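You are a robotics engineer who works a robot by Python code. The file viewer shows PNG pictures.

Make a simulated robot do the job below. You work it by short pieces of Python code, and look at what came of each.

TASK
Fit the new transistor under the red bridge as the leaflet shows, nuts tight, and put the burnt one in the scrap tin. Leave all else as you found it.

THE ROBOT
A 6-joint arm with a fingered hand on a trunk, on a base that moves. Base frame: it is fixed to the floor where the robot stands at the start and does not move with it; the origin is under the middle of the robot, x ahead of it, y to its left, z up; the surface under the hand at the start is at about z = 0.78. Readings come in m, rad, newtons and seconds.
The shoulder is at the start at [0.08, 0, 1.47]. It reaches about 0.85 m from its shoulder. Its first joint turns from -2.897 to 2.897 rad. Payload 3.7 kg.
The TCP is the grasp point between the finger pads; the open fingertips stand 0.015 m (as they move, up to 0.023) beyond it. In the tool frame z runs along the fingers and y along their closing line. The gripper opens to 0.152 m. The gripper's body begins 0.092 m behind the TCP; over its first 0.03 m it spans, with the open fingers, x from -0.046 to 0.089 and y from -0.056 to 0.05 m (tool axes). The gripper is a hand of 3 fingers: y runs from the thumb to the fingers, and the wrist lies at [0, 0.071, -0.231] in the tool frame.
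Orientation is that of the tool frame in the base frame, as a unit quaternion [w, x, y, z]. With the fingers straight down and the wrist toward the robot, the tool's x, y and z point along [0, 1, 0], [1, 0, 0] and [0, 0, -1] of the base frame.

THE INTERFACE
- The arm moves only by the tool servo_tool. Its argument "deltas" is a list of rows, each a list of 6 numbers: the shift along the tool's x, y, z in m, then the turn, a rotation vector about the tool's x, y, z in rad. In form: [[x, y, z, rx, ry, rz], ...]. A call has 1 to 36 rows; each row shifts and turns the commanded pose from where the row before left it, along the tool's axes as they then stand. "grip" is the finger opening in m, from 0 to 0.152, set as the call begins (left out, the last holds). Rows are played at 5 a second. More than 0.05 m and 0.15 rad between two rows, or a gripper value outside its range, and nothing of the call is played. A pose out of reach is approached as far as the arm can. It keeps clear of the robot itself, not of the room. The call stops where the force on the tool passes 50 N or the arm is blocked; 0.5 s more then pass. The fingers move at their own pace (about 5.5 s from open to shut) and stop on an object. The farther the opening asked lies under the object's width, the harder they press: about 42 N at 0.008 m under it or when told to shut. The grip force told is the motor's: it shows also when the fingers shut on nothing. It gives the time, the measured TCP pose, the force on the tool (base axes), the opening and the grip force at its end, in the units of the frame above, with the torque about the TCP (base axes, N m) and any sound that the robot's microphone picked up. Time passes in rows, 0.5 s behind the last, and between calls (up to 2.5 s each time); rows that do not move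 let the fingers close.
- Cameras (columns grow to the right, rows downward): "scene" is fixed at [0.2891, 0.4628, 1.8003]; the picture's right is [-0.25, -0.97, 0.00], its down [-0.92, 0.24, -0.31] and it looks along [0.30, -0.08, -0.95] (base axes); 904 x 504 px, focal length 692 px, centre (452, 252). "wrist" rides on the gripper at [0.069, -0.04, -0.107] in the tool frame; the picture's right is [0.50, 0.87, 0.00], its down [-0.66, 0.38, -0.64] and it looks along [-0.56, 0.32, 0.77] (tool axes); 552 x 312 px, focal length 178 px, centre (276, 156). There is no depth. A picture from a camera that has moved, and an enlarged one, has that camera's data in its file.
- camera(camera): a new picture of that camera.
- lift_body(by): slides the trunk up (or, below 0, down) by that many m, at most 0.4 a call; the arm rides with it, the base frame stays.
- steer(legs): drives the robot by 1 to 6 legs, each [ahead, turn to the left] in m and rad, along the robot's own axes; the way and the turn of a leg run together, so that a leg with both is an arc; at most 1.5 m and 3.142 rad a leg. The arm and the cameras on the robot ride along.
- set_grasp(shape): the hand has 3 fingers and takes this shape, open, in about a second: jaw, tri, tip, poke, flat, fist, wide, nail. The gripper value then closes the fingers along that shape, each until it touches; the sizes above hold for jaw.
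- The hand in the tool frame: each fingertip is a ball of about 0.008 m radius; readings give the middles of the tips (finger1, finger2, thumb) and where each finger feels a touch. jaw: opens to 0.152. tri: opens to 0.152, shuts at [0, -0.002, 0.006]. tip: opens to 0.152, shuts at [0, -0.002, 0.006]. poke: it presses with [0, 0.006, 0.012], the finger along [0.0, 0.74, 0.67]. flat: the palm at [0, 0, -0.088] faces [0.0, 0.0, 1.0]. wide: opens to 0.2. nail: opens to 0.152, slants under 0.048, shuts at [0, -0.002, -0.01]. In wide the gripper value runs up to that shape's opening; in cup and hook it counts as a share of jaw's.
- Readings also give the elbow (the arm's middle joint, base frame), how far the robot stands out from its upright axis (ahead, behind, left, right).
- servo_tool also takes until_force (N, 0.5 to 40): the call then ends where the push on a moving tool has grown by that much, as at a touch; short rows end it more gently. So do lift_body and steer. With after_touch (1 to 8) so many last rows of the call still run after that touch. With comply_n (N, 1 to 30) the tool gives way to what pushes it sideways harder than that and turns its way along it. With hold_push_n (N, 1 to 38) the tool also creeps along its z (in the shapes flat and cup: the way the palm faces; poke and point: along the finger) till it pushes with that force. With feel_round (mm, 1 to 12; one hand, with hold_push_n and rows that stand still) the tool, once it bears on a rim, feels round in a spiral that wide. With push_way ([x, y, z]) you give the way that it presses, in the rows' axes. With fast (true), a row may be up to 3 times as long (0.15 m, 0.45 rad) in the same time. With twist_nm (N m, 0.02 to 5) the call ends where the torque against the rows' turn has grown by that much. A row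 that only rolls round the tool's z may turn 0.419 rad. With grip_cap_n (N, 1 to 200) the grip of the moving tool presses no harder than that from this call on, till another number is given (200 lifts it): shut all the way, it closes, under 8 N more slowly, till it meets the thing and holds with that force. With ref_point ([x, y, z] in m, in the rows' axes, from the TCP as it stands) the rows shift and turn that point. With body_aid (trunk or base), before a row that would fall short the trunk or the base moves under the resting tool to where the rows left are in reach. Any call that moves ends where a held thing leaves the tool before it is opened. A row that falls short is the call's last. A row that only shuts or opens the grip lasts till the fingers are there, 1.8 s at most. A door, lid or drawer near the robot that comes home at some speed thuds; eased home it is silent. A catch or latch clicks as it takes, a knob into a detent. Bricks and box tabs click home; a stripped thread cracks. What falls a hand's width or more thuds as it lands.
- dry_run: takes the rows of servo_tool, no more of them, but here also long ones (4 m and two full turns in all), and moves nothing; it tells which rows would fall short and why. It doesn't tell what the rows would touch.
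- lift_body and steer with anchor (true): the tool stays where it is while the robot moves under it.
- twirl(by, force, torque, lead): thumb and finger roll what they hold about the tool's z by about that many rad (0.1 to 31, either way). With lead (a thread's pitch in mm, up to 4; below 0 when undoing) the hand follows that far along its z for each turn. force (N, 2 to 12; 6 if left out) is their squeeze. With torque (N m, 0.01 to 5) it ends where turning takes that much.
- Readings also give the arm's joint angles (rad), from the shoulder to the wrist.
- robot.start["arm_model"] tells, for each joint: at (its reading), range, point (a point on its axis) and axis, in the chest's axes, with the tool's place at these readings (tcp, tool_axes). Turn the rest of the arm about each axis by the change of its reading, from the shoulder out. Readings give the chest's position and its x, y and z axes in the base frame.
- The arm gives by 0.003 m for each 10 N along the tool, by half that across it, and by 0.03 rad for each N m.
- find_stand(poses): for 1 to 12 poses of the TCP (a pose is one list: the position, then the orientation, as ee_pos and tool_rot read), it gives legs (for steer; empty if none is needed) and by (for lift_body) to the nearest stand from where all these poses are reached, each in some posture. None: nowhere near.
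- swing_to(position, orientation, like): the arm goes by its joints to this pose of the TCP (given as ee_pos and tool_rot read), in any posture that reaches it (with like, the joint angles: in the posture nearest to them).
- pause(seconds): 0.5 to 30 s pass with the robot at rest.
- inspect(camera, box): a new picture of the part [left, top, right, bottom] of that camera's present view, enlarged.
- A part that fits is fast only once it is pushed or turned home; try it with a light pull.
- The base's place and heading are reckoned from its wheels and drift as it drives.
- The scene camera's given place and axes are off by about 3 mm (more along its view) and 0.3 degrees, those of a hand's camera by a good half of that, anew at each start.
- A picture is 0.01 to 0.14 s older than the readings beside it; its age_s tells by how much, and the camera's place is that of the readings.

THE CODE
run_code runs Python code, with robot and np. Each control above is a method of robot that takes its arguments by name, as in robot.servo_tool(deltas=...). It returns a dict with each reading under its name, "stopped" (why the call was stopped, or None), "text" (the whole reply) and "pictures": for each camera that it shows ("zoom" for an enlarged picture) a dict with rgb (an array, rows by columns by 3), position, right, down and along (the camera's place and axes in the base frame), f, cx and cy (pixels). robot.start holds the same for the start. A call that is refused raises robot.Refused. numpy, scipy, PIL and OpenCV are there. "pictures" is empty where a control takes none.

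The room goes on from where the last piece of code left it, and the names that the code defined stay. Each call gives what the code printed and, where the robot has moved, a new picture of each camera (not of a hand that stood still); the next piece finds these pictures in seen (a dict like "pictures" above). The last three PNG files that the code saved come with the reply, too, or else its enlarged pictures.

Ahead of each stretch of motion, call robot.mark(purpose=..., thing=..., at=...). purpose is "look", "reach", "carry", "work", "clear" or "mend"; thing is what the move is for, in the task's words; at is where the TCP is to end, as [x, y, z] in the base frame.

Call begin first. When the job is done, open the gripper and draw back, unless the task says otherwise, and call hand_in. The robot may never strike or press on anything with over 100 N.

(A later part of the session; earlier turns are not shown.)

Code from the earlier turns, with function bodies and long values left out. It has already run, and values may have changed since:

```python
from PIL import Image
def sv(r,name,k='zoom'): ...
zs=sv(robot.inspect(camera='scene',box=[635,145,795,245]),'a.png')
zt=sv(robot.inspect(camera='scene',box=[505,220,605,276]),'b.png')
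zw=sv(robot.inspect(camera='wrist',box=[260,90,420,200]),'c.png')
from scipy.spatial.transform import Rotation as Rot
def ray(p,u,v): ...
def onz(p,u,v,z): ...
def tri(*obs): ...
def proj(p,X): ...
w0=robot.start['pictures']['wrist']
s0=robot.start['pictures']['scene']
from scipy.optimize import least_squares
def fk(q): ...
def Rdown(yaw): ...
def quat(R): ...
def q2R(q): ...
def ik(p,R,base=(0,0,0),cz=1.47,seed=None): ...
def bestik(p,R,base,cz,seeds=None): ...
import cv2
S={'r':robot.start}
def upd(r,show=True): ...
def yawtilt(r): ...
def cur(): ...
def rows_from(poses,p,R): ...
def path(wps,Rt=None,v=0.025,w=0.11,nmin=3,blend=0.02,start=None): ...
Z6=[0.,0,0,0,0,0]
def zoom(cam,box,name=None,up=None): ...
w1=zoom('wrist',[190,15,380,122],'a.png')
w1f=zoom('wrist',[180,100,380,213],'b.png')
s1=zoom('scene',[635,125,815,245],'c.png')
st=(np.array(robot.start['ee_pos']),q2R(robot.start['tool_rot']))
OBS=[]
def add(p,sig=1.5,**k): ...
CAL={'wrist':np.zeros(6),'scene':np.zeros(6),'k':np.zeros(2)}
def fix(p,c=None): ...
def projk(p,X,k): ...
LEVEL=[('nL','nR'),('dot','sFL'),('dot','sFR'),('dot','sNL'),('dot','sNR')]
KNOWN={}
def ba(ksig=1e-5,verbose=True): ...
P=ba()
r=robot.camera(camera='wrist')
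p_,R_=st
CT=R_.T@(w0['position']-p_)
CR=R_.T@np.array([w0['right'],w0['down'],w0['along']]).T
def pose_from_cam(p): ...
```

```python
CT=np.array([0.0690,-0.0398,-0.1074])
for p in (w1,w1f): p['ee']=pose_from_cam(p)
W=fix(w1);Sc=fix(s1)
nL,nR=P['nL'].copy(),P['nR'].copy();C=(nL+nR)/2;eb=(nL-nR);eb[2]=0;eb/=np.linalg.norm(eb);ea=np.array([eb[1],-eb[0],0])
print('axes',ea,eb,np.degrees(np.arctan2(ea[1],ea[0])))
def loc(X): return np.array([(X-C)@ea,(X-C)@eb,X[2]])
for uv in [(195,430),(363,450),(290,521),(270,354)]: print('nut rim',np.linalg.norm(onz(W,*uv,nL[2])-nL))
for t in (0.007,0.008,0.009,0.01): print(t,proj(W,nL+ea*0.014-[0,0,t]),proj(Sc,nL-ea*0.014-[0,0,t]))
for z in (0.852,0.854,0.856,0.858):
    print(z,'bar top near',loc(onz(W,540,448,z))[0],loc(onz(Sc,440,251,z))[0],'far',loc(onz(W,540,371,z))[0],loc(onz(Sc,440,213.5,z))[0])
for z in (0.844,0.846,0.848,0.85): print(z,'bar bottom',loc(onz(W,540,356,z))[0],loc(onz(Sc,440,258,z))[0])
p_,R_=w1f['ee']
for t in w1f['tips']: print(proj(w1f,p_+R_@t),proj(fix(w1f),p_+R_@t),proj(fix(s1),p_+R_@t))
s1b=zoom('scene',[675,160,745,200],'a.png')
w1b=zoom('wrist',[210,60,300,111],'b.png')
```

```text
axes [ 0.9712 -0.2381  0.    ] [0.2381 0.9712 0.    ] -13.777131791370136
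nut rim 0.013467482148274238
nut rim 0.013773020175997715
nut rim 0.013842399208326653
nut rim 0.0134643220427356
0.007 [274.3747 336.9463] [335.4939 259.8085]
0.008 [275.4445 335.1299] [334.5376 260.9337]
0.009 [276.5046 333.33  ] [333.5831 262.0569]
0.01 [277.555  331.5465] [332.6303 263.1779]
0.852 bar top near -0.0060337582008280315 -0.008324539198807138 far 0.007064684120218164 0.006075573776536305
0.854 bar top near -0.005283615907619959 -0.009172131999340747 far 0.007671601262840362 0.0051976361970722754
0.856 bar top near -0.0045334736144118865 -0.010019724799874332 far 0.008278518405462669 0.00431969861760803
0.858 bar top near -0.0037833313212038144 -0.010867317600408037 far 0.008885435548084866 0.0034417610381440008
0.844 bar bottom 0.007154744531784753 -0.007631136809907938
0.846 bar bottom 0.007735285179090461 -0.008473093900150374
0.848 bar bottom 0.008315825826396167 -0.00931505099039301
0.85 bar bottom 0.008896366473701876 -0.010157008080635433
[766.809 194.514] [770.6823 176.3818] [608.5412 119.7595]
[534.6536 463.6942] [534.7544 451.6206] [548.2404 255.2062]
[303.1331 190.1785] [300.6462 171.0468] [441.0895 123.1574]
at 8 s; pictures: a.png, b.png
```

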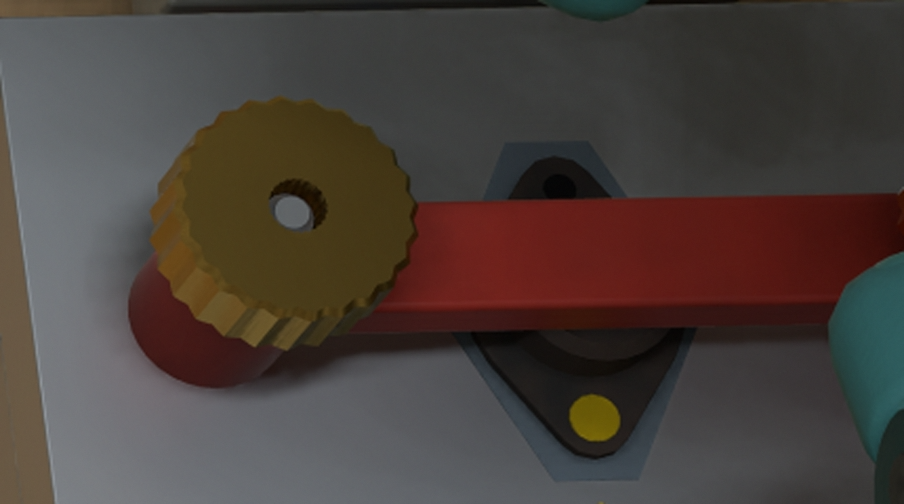

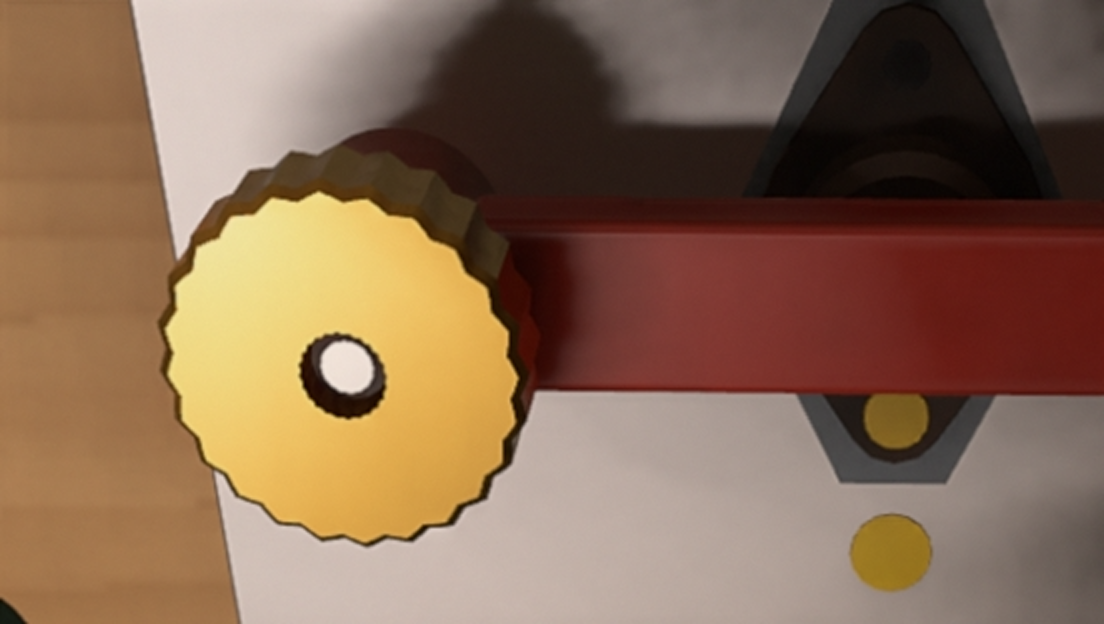

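```python
def cur():
    return pose_from_cam(robot.camera(camera='wrist')['pictures']['wrist'])
def show():
    p,R=cur();print('settled',p,np.round([np.degrees(np.arctan2(R[1,1],R[0,1])),np.degrees(R[0,2]),np.degrees(R[1,2])],2));return p,R
YAW=np.radians(-133.8);RD=Rdown(YAW)
tgt=np.array([nL[0],nL[1],0.8522])
robot.mark(purpose='reach',thing='left nut',at=tgt.tolist())
r=upd(robot.servo_tool(deltas=path([tgt+[0,0,0.04],tgt],RD,v=0.014)+[Z6],grip=0.040))
print(r['fingertips']);print(tgt);show()
w2=zoom('wrist',[206,95,346,200],'a.png')
s2=zoom('scene',[655,140,755,215],'b.png')
```

```text
t 10.2 pos [0.5981 0.0122 0.8513] yaw/tilt [-133.58   -0.02   -0.36] F [-0.7, 0.6, 0.5] T [-0.02, 0.0, 0.0] w 0.039 ff 0.0 stop None
[[0.0239, 0.0137, -0.0098], [-0.0237, 0.0142, -0.0098], [-0.0007, -0.0285, -0.0109]]
[0.5996 0.0105 0.8522]
settled [0.5987 0.0119 0.8506] [-133.49    0.02   -0.25]
at 10 s; pictures: scene, wrist, a.png, b.png
```

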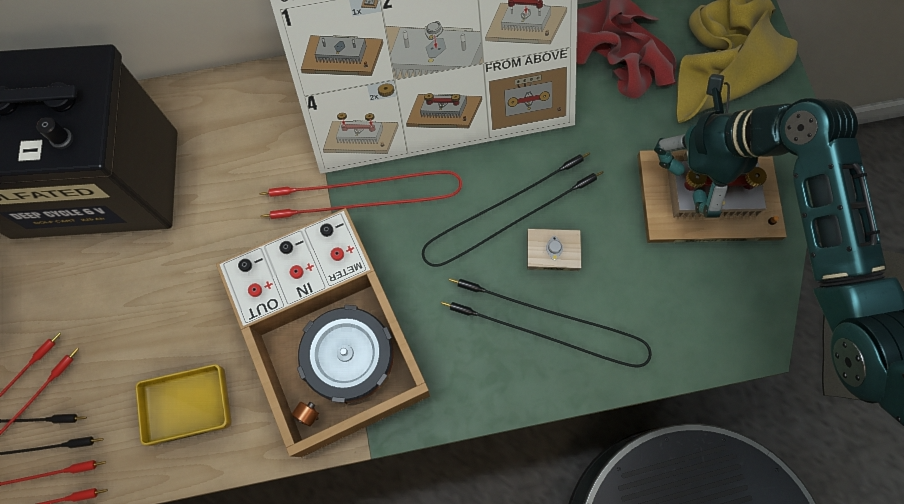

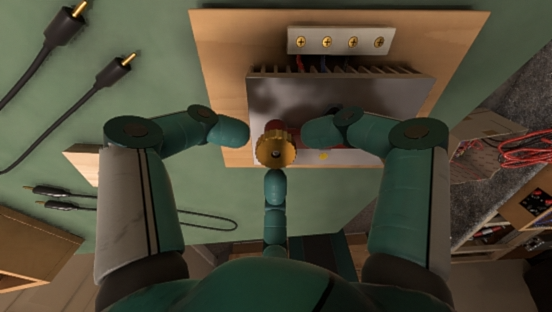

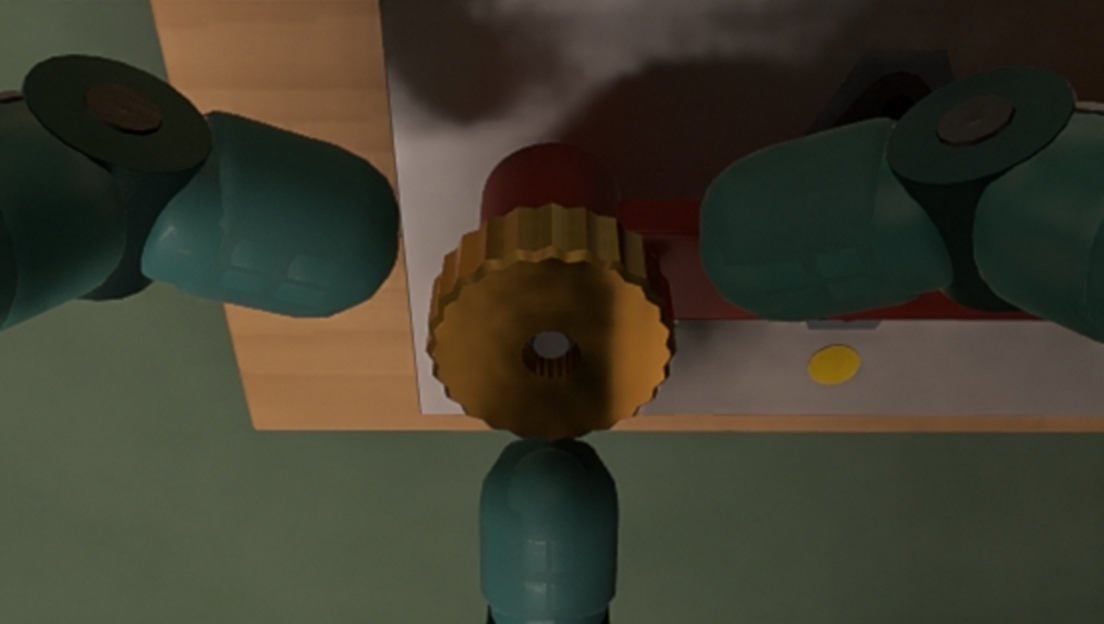

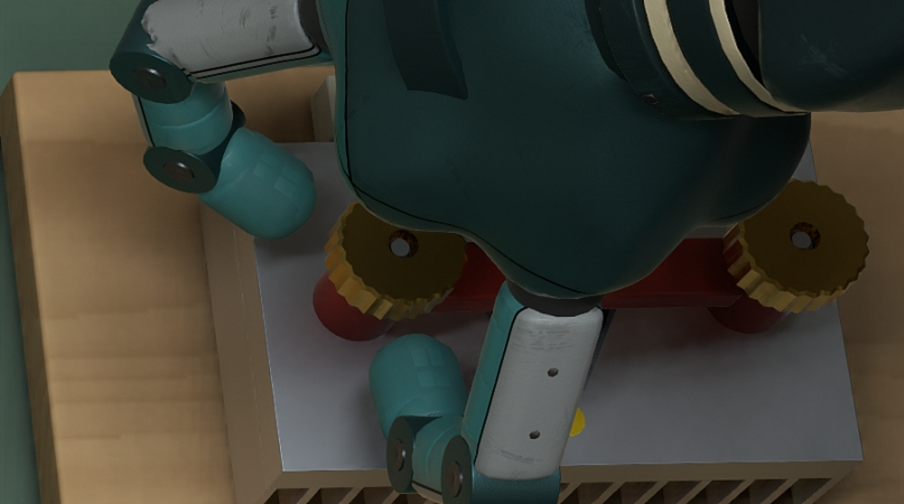

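```python
print(proj(fix(w2),nL),proj(fix(w2),P['dot']),proj(fix(w2),P['sNL']))
w2b=zoom('wrist',[235,55,445,173],'a.png')
print([proj(fix(w2b),P[k]) for k in ('sFL','sFR','nL')])
p_,R_=w2['ee']
for t in w2['tips']: print(proj(fix(w2),p_+R_@t),proj(fix(s2),p_+R_@t))
```

```text
[563.707 351.65 ] [845.1214 360.7678] [428.3685 412.1314]
[array([ 64.4491, 115.314 ]), array([1079.4405,  120.4717]), array([225.9566, 523.1131])]
[771.3075 231.621 ] [489.3726 198.4979]
[555.7572 492.3137] [408.0085 375.3325]
[321.8335 237.9432] [269.6955 202.2733]
at 10 s; pictures: a.png
```

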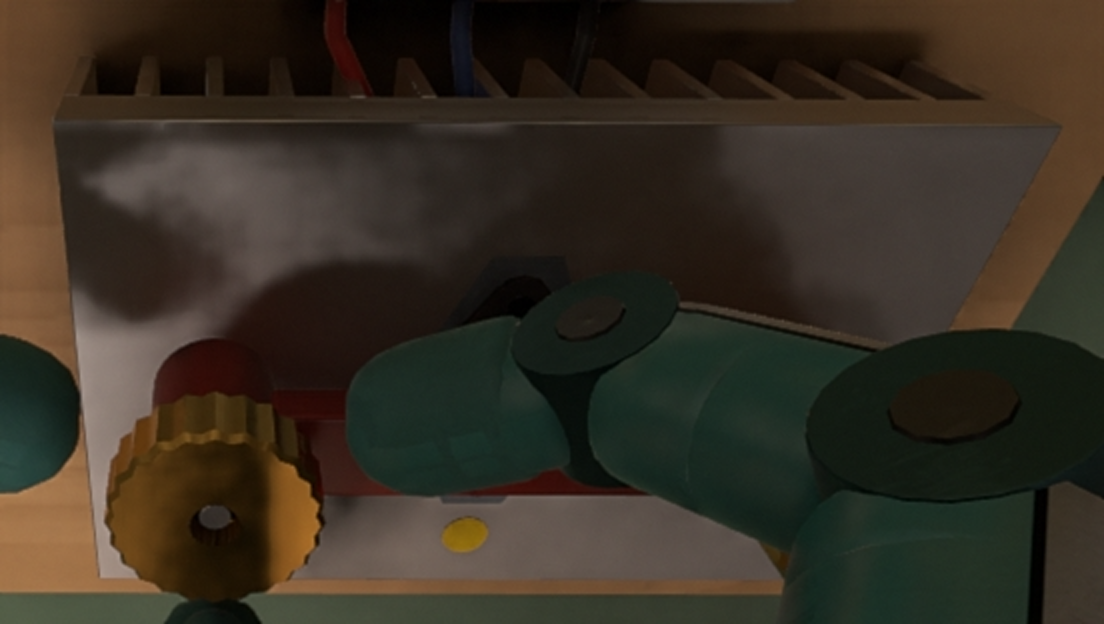

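```python
add(w2,nL=(551,354),dot=(834,364),sNL=(421,414))
add(w2b,sFL=(54,122),sFR=(1061,127))
add(s2,1.5,nL=(404,243),nR=(805,236),sNL=(282,471),sNR=(862,460))
def key(p): return tuple(np.round(p['position'],4))
def fixv(p,c,e):
    q=fix(p,c)
    if e is None: return q
    Rr=Rot.from_rotvec(e[3:]).as_matrix();t=p['ee'][0]
    q['position']=t+e[:3]+Rr@(q['position']-t)
    for k in ('right','down','along'): q[k]=Rr@q[k]
    return q
SYM=[(w1f,531.5,0.0155),(w1f,527,-0.0315),(w2,550,0.014),(w2,549,-0.028)]   # column of the hand's mirror plane
ECAM=np.array([0.866,-0.5,0])
def ba(verbose=True):
    names=sorted({o[1] for o in OBS});views=sorted({key(o[0]) for o in OBS if o[0]['cam']=='wrist'});nv=len(views)
    X0=[KNOWN[n][0] if n in KNOWN else tri(*[(o[0],*o[2]) for o in OBS if o[1]==n])[0] for n in names]
    def f(x):
        c={'wrist':x[:6],'scene':x[6:12]};E=dict(zip(views,x[12:12+6*nv].reshape(-1,6)));P=dict(zip(names,x[12+6*nv:].reshape(-1,3)))
        cache={}
        def g(p):
            if id(p) not in cache: cache[id(p)]=fixv(p,c[p['cam']],E.get(key(p)))
            return cache[id(p)]
        r=[(proj(g(p),P[n])-uv)/s for p,n,uv,s in OBS]
        r+=[x[:3]/0.0017,x[3:6]/0.003,x[6:9]/[0.003,0.003,0.006],x[9:12]/0.005]
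        r+=[e/([0.0004]*3+[0.002]*3) for e in E.values()]
        r+=[[(P[a][2]-P[b][2])/0.0002] for a,b in LEVEL if a in P and b in P]
        r+=[(P[n]-KNOWN[n][0])/KNOWN[n][1] for n in KNOWN if n in P]
        r+=[[(proj(fix(p,c['wrist']),p['ee'][0]+p['ee'][1]@(ECAM*d+[0,0,-0.01]))[0]-u)/2] for p,u,d in SYM]
        return np.concatenate(r)
    s=least_squares(f,np.r_[np.zeros(12+6*nv),np.ravel(X0)],x_scale=1e-3)
    x=s.x;P=dict(zip(names,x[12+6*nv:].reshape(-1,3)))
    sd=np.sqrt(np.diag(np.linalg.inv(s.jac.T@s.jac)))
    print('cost',s.cost,'wrist',x[:6],sd[:6],'scene',x[6:12])
    if verbose:
        print(x[12:12+6*nv].reshape(-1,6))
        for n in names: print(n,P[n],[np.round(s.fun[2*i:2*i+2]*o[3],1).tolist() for i,o in enumerate(OBS) if o[1]==n])
    CAL['wrist']=x[:6];CAL['scene']=x[6:12]
    return P
P=ba()
p_,R_=w2['ee'];print('nut top in tool',R_.T@(P['nL']-p_),P['nL']-p_)
for t in w2['tips']: print(proj(fix(w2),p_+R_@t),proj(fix(s2),p_+R_@t))
```

```text
cost 12.62499665275965 wrist [ 0.0003  0.0011  0.0015 -0.0013 -0.0006 -0.005 ] [0.0003 0.0012 0.0013 0.0025 0.0022 0.0022] scene [-0.0023  0.001  -0.0046 -0.0056 -0.0009  0.0014]
[[ 0.     -0.0001 -0.0001 -0.0002  0.0002  0.0005]
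 [-0.0003  0.0006 -0.0001  0.0019  0.0003 -0.    ]
 [ 0.0002 -0.0006  0.0002 -0.0005 -0.0003  0.0003]]
dot [ 0.561  -0.025   0.8316] [[-0.6, -0.5], [0.3, -0.4], [-0.7, 0.3], [0.3, -0.5]]
lamp [ 0.5212 -0.1043  0.8136] [[0.4, -0.0], [0.2, 0.2]]
nL [0.5997 0.0112 0.8649] [[-0.3, 0.4], [0.3, 0.3], [-0.6, -0.5], [0.3, 0.3], [-1.0, 0.1]]
nR [ 0.5789 -0.0748  0.8649] [[0.4, -0.0], [0.2, -0.2], [-0.2, 0.3], [0.3, 0.4]]
sFL [0.6433 0.0221 0.8316] [[-0.5, 0.4], [0.3, 0.1], [0.1, -0.4]]
sFR [ 0.6127 -0.1043  0.8316] [[-0.1, 0.2], [-0.4, 0.3], [0.5, -0.1]]
sNL [0.5656 0.041  0.8316] [[0.1, -0.0], [0.5, 0.1], [-0.3, 0.3], [-0.4, -0.4]]
sNR [ 0.5352 -0.086   0.8315] [[0.5, 0.6], [-1.9, 0.1], [2.0, -0.2]]
tdot [ 0.5748 -0.0281  0.8343] [[-0.1, -0.6], [0.1, 0.2], [0.1, -0.5]]
nut top in tool [ 0.0013 -0.0001 -0.0143] [ 0.001  -0.0008  0.0143]
[769.0629 238.7715] [494.0254 196.6828]
[553.3973 497.4702] [412.2597 372.7952]
[319.8869 243.8824] [274.949  199.8175]
at 10 s; pictures: none, as the robot has not moved
```

```python
nL,nR=P['nL'].copy(),P['nR'].copy()
def rel(d,n=1,R=None):
    if R is None: R=cur()[1]
    return [np.r_[R.T@np.array(d)/n,0,0,0].tolist()]*n
upd(robot.servo_tool(deltas=rel([0.001,-0.0008,0.0004])));show()
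robot.mark(purpose='work',thing='left nut',at=[nL[0],nL[1],0.858])
r=upd(robot.twirl(by=-6.28,lead=-1.0,force=8));print(r['text']);show()
w3=zoom('wrist',[206,95,346,200],'a.png')
s3=zoom('scene',[655,140,755,215],'b.png')
```

```text
t 10.7 pos [0.6005 0.0118 0.8524] yaw/tilt [-133.58    0.02   -0.26] F [0.7, 0.6, 0.8] T [-0.01, 0.03, 0.01] w 0.039 ff 0.0 stop None
settled [0.6003 0.012  0.8526] [-133.58    0.04   -0.26]
t 64.9 pos [0.6005 0.011  0.8528] yaw/tilt [-134.04    1.61   -0.9 ] F [-0.7, 0.1, 0.2] T [0.0, 0.0, 0.03] w 0.0322 ff 0.0 stop None
t: 64.9
ee_pos: [0.6005, 0.011, 0.8528]
tool_rot: [0.002, 0.927, -0.375, 0.016]
wrist_force: [-0.7, 0.1, 0.2]
mean force: [-0.21, -0.06, -0.35]
ft_torque: [0.0, 0.0, 0.03]
width: 0.0322
finger_force: 0.0
shape: nail
fingertips: [[0.0225, 0.0131, -0.01], [-0.0221, 0.0126, -0.0103], [0.0001, -0.0241, -0.0102]]
joint angles: [0.077, 0.532, 0.0, 1.276, 0.522, -1.326, 2.25]
elbow: [0.2806, -0.012, 1.0557]
trunk travel left (down, up): [-0.692, 0.148]
robot x, y, heading: [-0.0, -0.0007, 0.004]
stands out: [0.705, 0.268, 0.304, 0.304]
chest position: [0.0002, -0.0006, 1.3313]
chest axes: [[1.0, 0.0, 0.0], [0.0, 1.0, 0.0], [0.0, 0.0, 1.0]]
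fingers rolled: -6.283
strokes: 7
settled [0.5988 0.0114 0.854 ] [-133.84    1.52   -0.94]
at 65 s; pictures: scene, wrist, a.png, b.png
```

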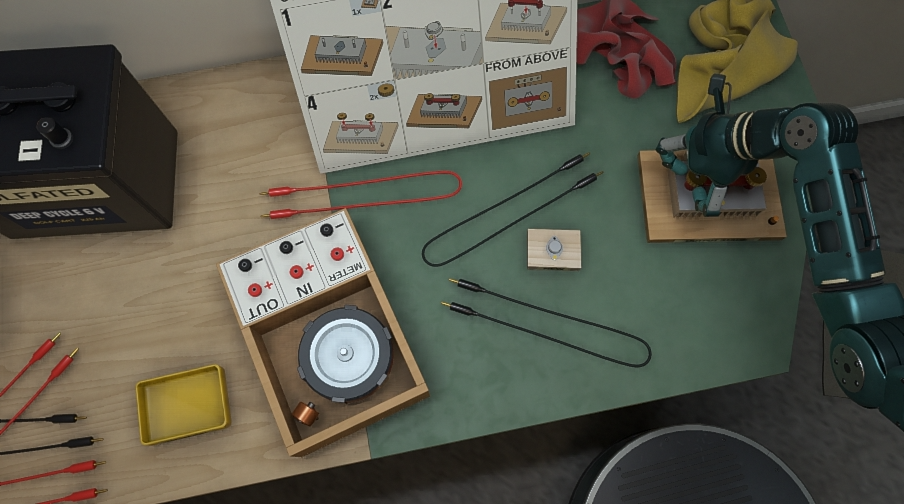

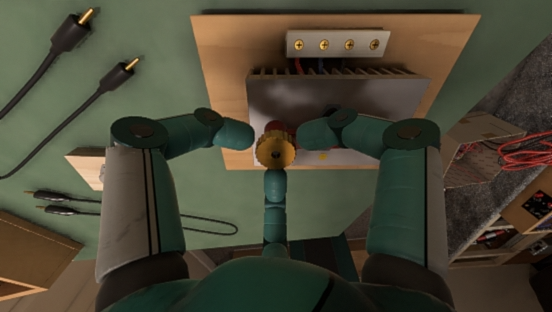

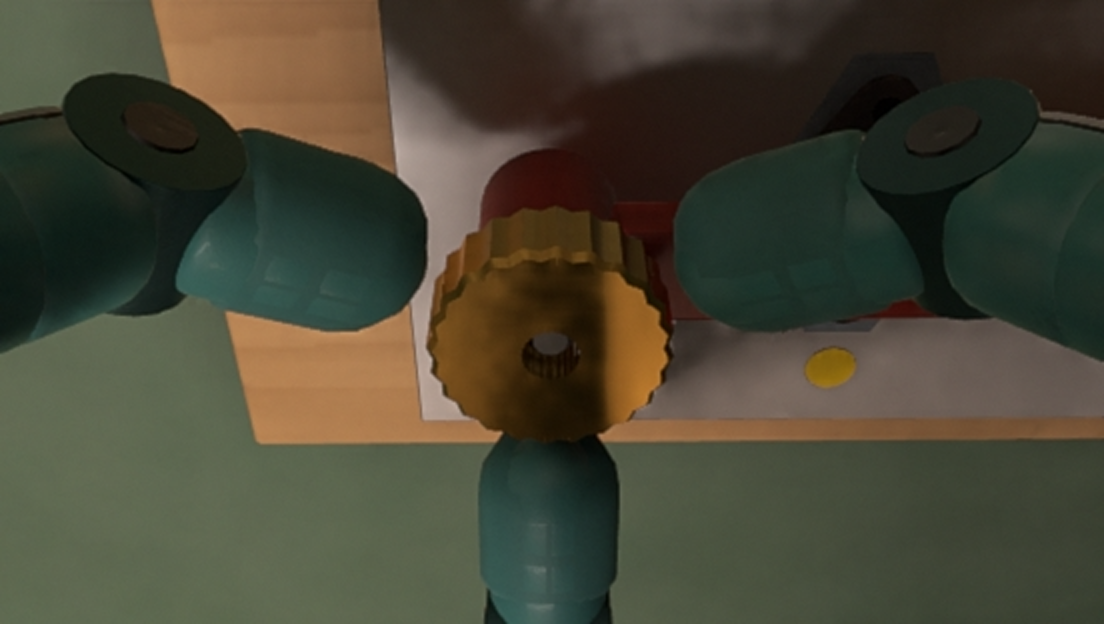

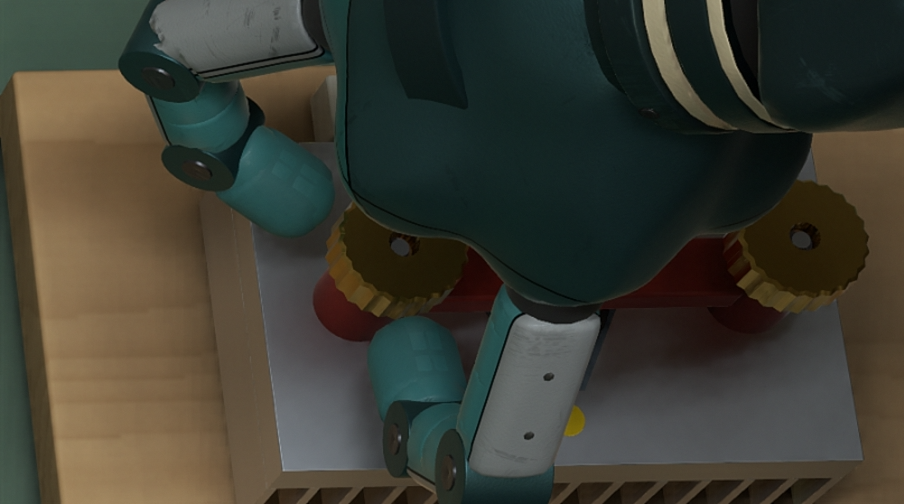

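```python
def level(shift=(0,0,0),n=2,pivot=(0,0,-0.01),Rt=None):
    p,R=cur();Rt=RD if Rt is None else Rt
    Ra=Rot.from_matrix([R,q2R(S['r']['tool_rot'])]).mean().as_matrix()
    pt=p+Ra@np.array(pivot)-Rt@np.array(pivot)+np.array(shift)
    return path([pt],Rt,nmin=n,start=(p,Ra))
upd(robot.servo_tool(deltas=level([0.0008,0,0])));show()
r=upd(robot.twirl(by=-12.56,lead=-1.2,force=6));print(r['text'].split('chest axes')[1]);show()
w4=zoom('wrist',[206,95,346,200],'a.png')
s4=zoom('scene',[655,140,755,215],'b.png')
```

```text
t 65.6 pos [0.5996 0.0111 0.8539] yaw/tilt [-133.94    0.21   -0.09] F [-0.3, -0.1, 0.0] T [-0.02, -0.04, 0.01] w 0.0323 ff 0.0 stop None
settled [0.5997 0.0106 0.8543] [-133.96    0.23    0.01]
t 129.2 pos [0.5994 0.0113 0.8555] yaw/tilt [-84.04   0.48  -0.43] F [0.0, 0.0, 0.3] T [0.0, -0.02, -0.01] w 0.0335 ff 0.1 stop None
: [[1.0, 0.0, 0.0], [0.0, 1.0, 0.0], [0.0, 0.0, 1.0]]
fingers rolled: -8.203
strokes: 8
settled [0.6001 0.0103 0.8535] [-83.92   0.56  -0.61]
at 129 s; pictures: scene, wrist, a.png, b.png
```

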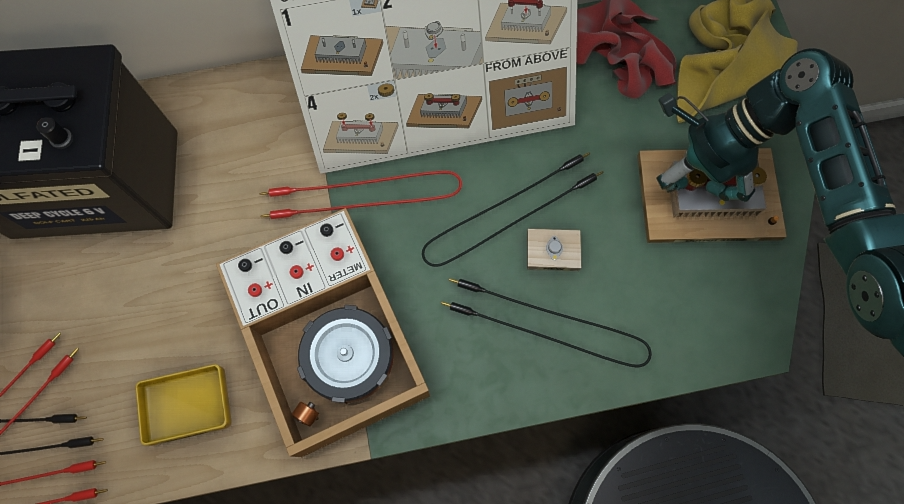

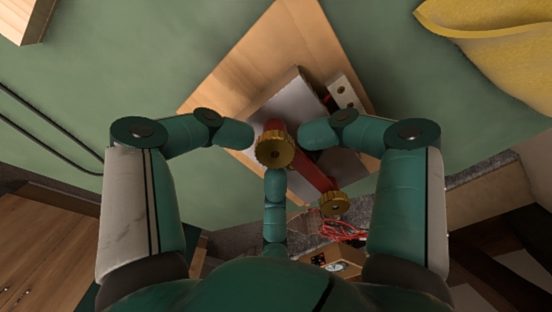

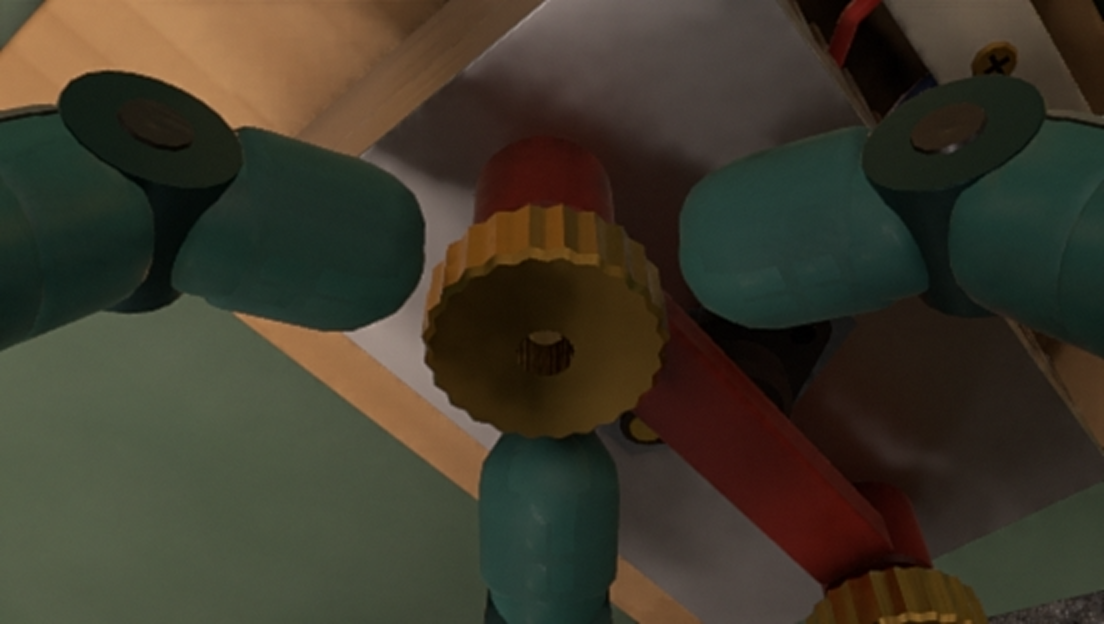

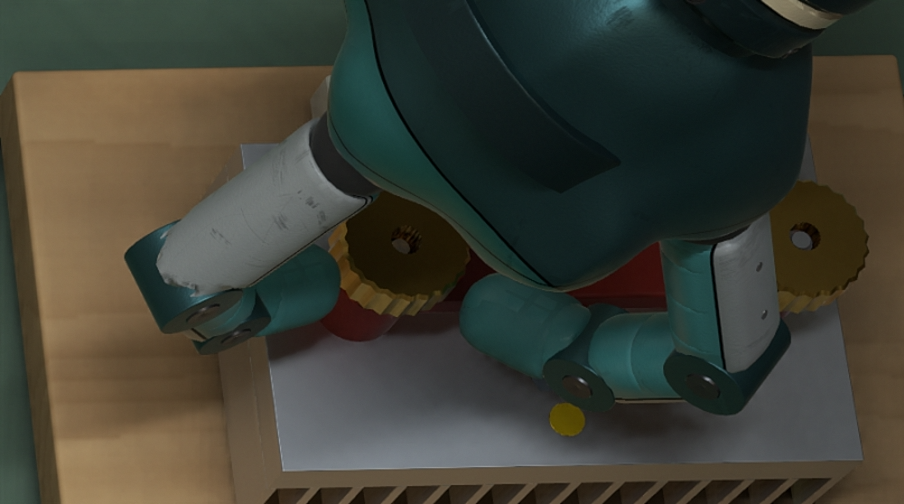

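```python
import time
print(r['text'])
t0=time.time()
r=upd(robot.twirl(by=-25,lead=-1.0,force=6));print(r['text']);show();print(time.time()-t0)
w5=zoom('wrist',[206,95,346,200],'a.png')
s5=zoom('scene',[655,140,755,215],'b.png')
```

```text
t: 129.2
ee_pos: [0.5994, 0.0113, 0.8555]
tool_rot: [0.004, 0.999, 0.052, 0.004]
wrist_force: [0.0, 0.0, 0.3]
mean force: [-0.59, 0.05, -0.39]
ft_torque: [0.0, -0.02, -0.01]
width: 0.0335
finger_force: 0.1
shape: nail
fingertips: [[0.0228, 0.0133, -0.0084], [-0.0219, 0.0122, -0.0094], [0.0001, -0.0241, -0.0102]]
joint angles: [0.108, 0.785, 0.0, 0.808, 0.681, -1.717, 1.414]
elbow: [0.3453, -0.0322, 1.1164]
trunk travel left (down, up): [-0.692, 0.148]
robot x, y, heading: [-0.0, -0.0007, 0.004]
stands out: [0.69, 0.268, 0.304, 0.304]
chest position: [0.0003, -0.0006, 1.3313]
chest axes: [[1.0, 0.0, 0.0], [0.0, 1.0, 0.0], [0.0, 0.0, 1.0]]
fingers rolled: -8.203
strokes: 8
t 172.2 pos [0.6004 0.0108 0.8609] yaw/tilt [-83.81   1.05  -0.29] F [-0.6, 0.1, -0.5] T [-0.01, -0.01, 0.02] w 0.0245 ff 6.1 stop it has come off its thread and is still held
t: 172.2
ee_pos: [0.6004, 0.0108, 0.8609]
tool_rot: [0.003, 0.998, 0.054, 0.009]
wrist_force: [-0.6, 0.1, -0.5]
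ft_torque: [-0.01, -0.01, 0.02]
width: 0.0245
finger_force: 6.1
shape: nail
fingertips: [[0.0169, 0.0109, -0.0099], [-0.0161, 0.0104, -0.0101], [-0.0001, -0.0211, -0.0103]]
touch: [[0.0128, 0.0063, -0.0115], [-0.0113, 0.0075, -0.01], [-0.0005, -0.0137, -0.0111]]
joint angles: [0.11, 0.775, 0.0, 0.848, 0.686, -1.735, 1.424]
elbow: [0.3437, -0.028, 1.1123]
trunk travel left (down, up): [-0.692, 0.148]
robot x, y, heading: [-0.0, -0.0007, 0.004]
stands out: [0.689, 0.268, 0.304, 0.304]
chest position: [0.0003, -0.0006, 1.3313]
chest axes: [[1.0, 0.0, -0.0001], [0.0, 1.0, 0.0], [0.0001, 0.0, 1.0]]
fingers rolled: -5.236
strokes: 5
stopped: it has come off its thread and is still held
settled [0.6002 0.011  0.861 ] [-83.85   1.01  -0.41]
41.47378492355347
at 172 s; pictures: scene, wrist, a.png, b.png
```

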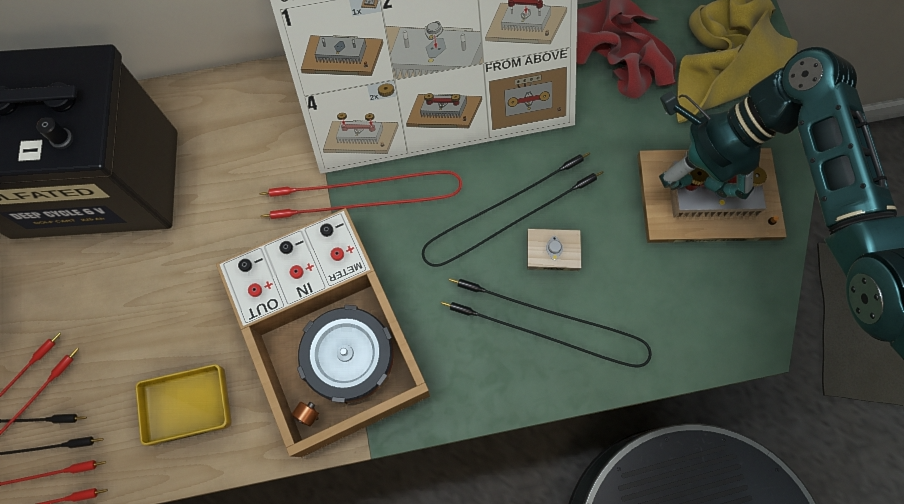

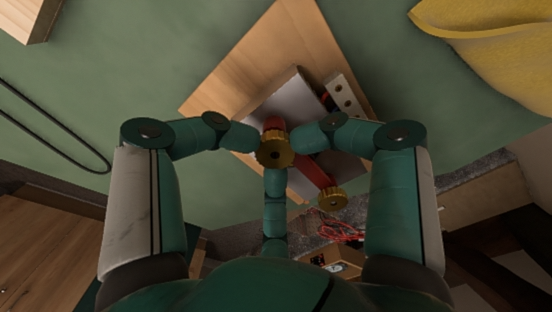

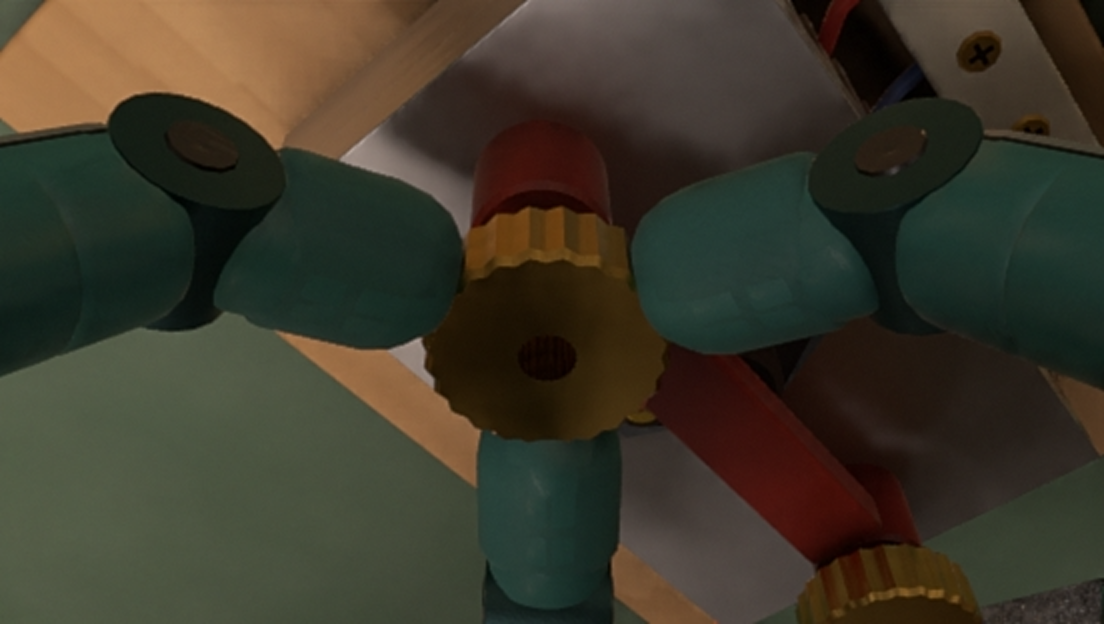

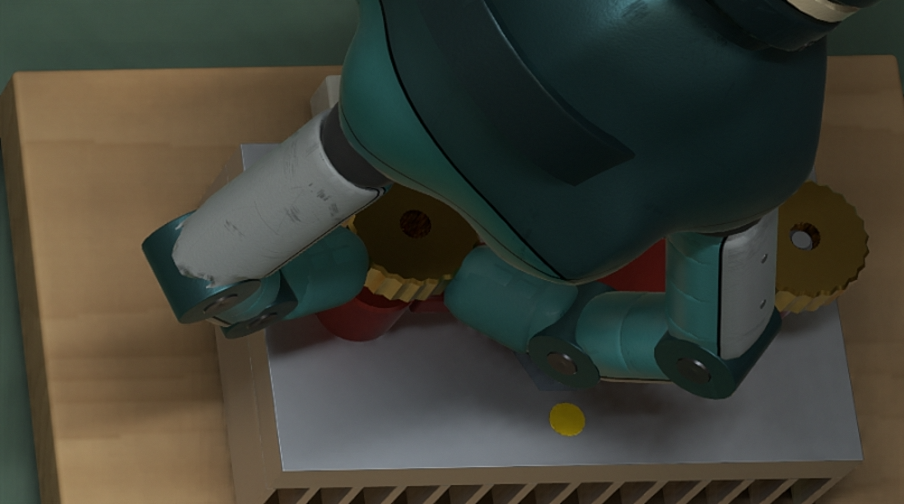

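```python
pkL=np.array([0.485,0.125,0.779]);pkR=np.array([0.452,0.078,0.779]);pkB=np.array([0.43,-0.018,0.79])
robot.mark(purpose='carry',thing='left nut',at=pkL.tolist())
p,R=cur()
up=path([p+[0,0,0.018]],R,v=0.008,start=(p,R))
p1=p+[0,0,0.018]
rows=up+path([p1+[0,0,0.012],[pkL[0],pkL[1],0.87],[pkL[0],pkL[1],0.792]],RD,v=0.022,start=(p1,R),blend=0.04)
print(len(rows))
r=upd(robot.servo_tool(deltas=rows));show()
r=upd(robot.servo_tool(deltas=[[0,0,0.002,0,0,0]]*10,until_force=2.5));show();print(r['text'])
w6=zoom('wrist',[206,95,346,200],'a.png')
```

```text
18
t 176.1 pos [0.4845 0.1249 0.7914] yaw/tilt [-133.69    0.34    0.23] F [-0.1, -0.1, -0.6] T [-0.02, 0.0, 0.04] w 0.0223 ff 28.9 stop None
settled [0.4842 0.1256 0.7924] [-133.8    0.3    0.2]
t 178.2 pos [0.4848 0.1253 0.7801] yaw/tilt [-133.69    0.49    0.3 ] F [0.0, 0.6, 0.4] T [-0.01, -0.02, 0.02] w 0.0223 ff 33.7 stop stopped in row 8: the force on the tool changed by as much as was asked; the commanded pose now lies on the row's line, as far along as the tool got
settled [0.4858 0.1257 0.7798] [-133.72    0.35    0.34]
t: 178.2
ee_pos: [0.4848, 0.1253, 0.7801]
tool_rot: [-0.004, 0.928, -0.372, 0.003]
wrist_force: [0.0, 0.6, 0.4]
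ft_torque: [-0.01, -0.02, 0.02]
width: 0.0223
finger_force: 33.7
shape: nail
fingertips: [[0.0161, 0.0099, -0.0122], [-0.0147, 0.0092, -0.0116], [-0.0007, -0.0185, -0.0121]]
touch: [[0.0123, 0.0073, -0.0124], [-0.012, 0.0075, -0.0106], [-0.0001, -0.0145, -0.012]]
joint angles: [-0.204, 0.188, 0.0, 1.539, 0.415, -1.15, 2.478]
elbow: [0.1761, 0.0192, 1.0018]
joints allow a turn about the tool's z of: [0.349, -1.745]
trunk travel left (down, up): [-0.692, 0.148]
robot x, y, heading: [-0.0, -0.0007, 0.004]
stands out: [0.593, 0.268, 0.304, 0.304]
chest position: [0.0002, -0.0006, 1.3313]
chest axes: [[1.0, 0.0, 0.0], [0.0, 1.0, 0.0], [0.0, 0.0, 1.0]]
stopped in row 8: the force on the tool changed by as much as was asked; the commanded pose now lies on the row's line, as far along as the tool got
at 178 s; pictures: scene, wrist, a.png
```

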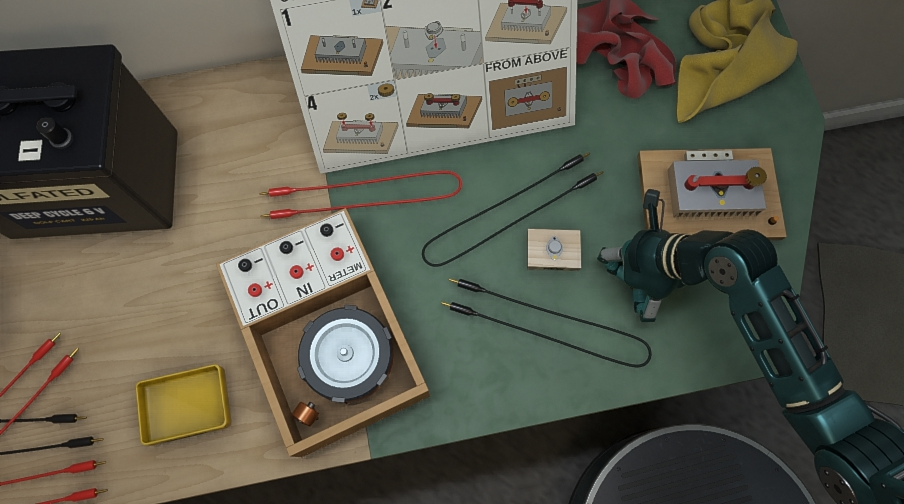

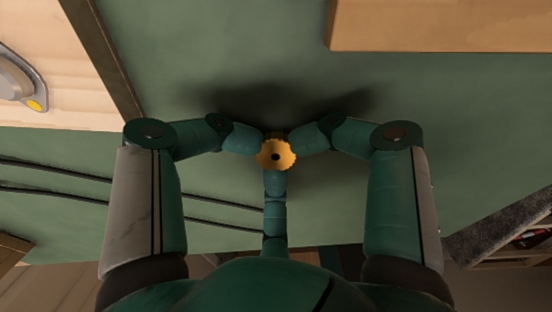

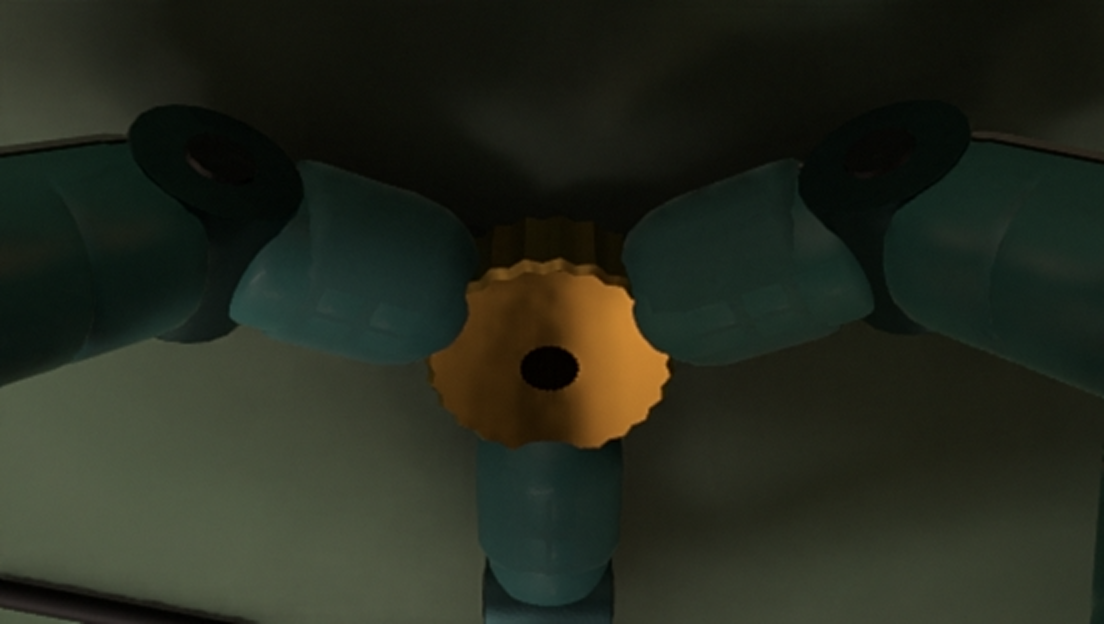

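```python
wN1=zoom('wrist',[0,45,130,135],'b.png')
s6=zoom('scene',[660,150,780,225],'c.png')
robot.mark(purpose='clear',thing='left nut',at=[pkL[0],pkL[1],0.82])
r=upd(robot.servo_tool(deltas=[Z6],grip=0.040,grip_cap_n=8))
w7=zoom('wrist',[206,95,346,200])
tgt=np.array([nR[0],nR[1],0.8515])
robot.mark(purpose='reach',thing='right nut',at=tgt.tolist())
p,R=cur()
rows=path([[p[0],p[1],0.86],[0.53,0.0,0.895],tgt+[0,0,0.042],tgt+[0,0,0.016]],RD,v=0.024,blend=0.04)
rows+=path([tgt],RD,v=0.008,start=(tgt+[0,0,0.016],RD))
r=upd(robot.servo_tool(deltas=rows));print(tgt);show()
w8=zoom('wrist',[206,95,346,200])
Image.fromarray(np.vstack([w7['rgb'],w8['rgb']])).save('a.png')
```

```text
t 179.7 pos [0.4847 0.1253 0.7799] yaw/tilt [-133.69    0.34    0.23] F [0.0, 0.1, 0.0] T [0.01, 0.03, 0.02] w 0.0398 ff 0.0 stop None
t 184.2 pos [ 0.5779 -0.0769  0.8524] yaw/tilt [-133.69   -0.21    0.09] F [0.1, 0.4, -0.4] T [0.01, 0.02, 0.0] w 0.0398 ff 0.0 stop None
[ 0.5789 -0.0748  0.8515]
settled [ 0.5775 -0.0759  0.8516] [-133.63   -0.32   -0.05]
at 184 s; pictures: scene, wrist, b.png, c.png, a.png
```

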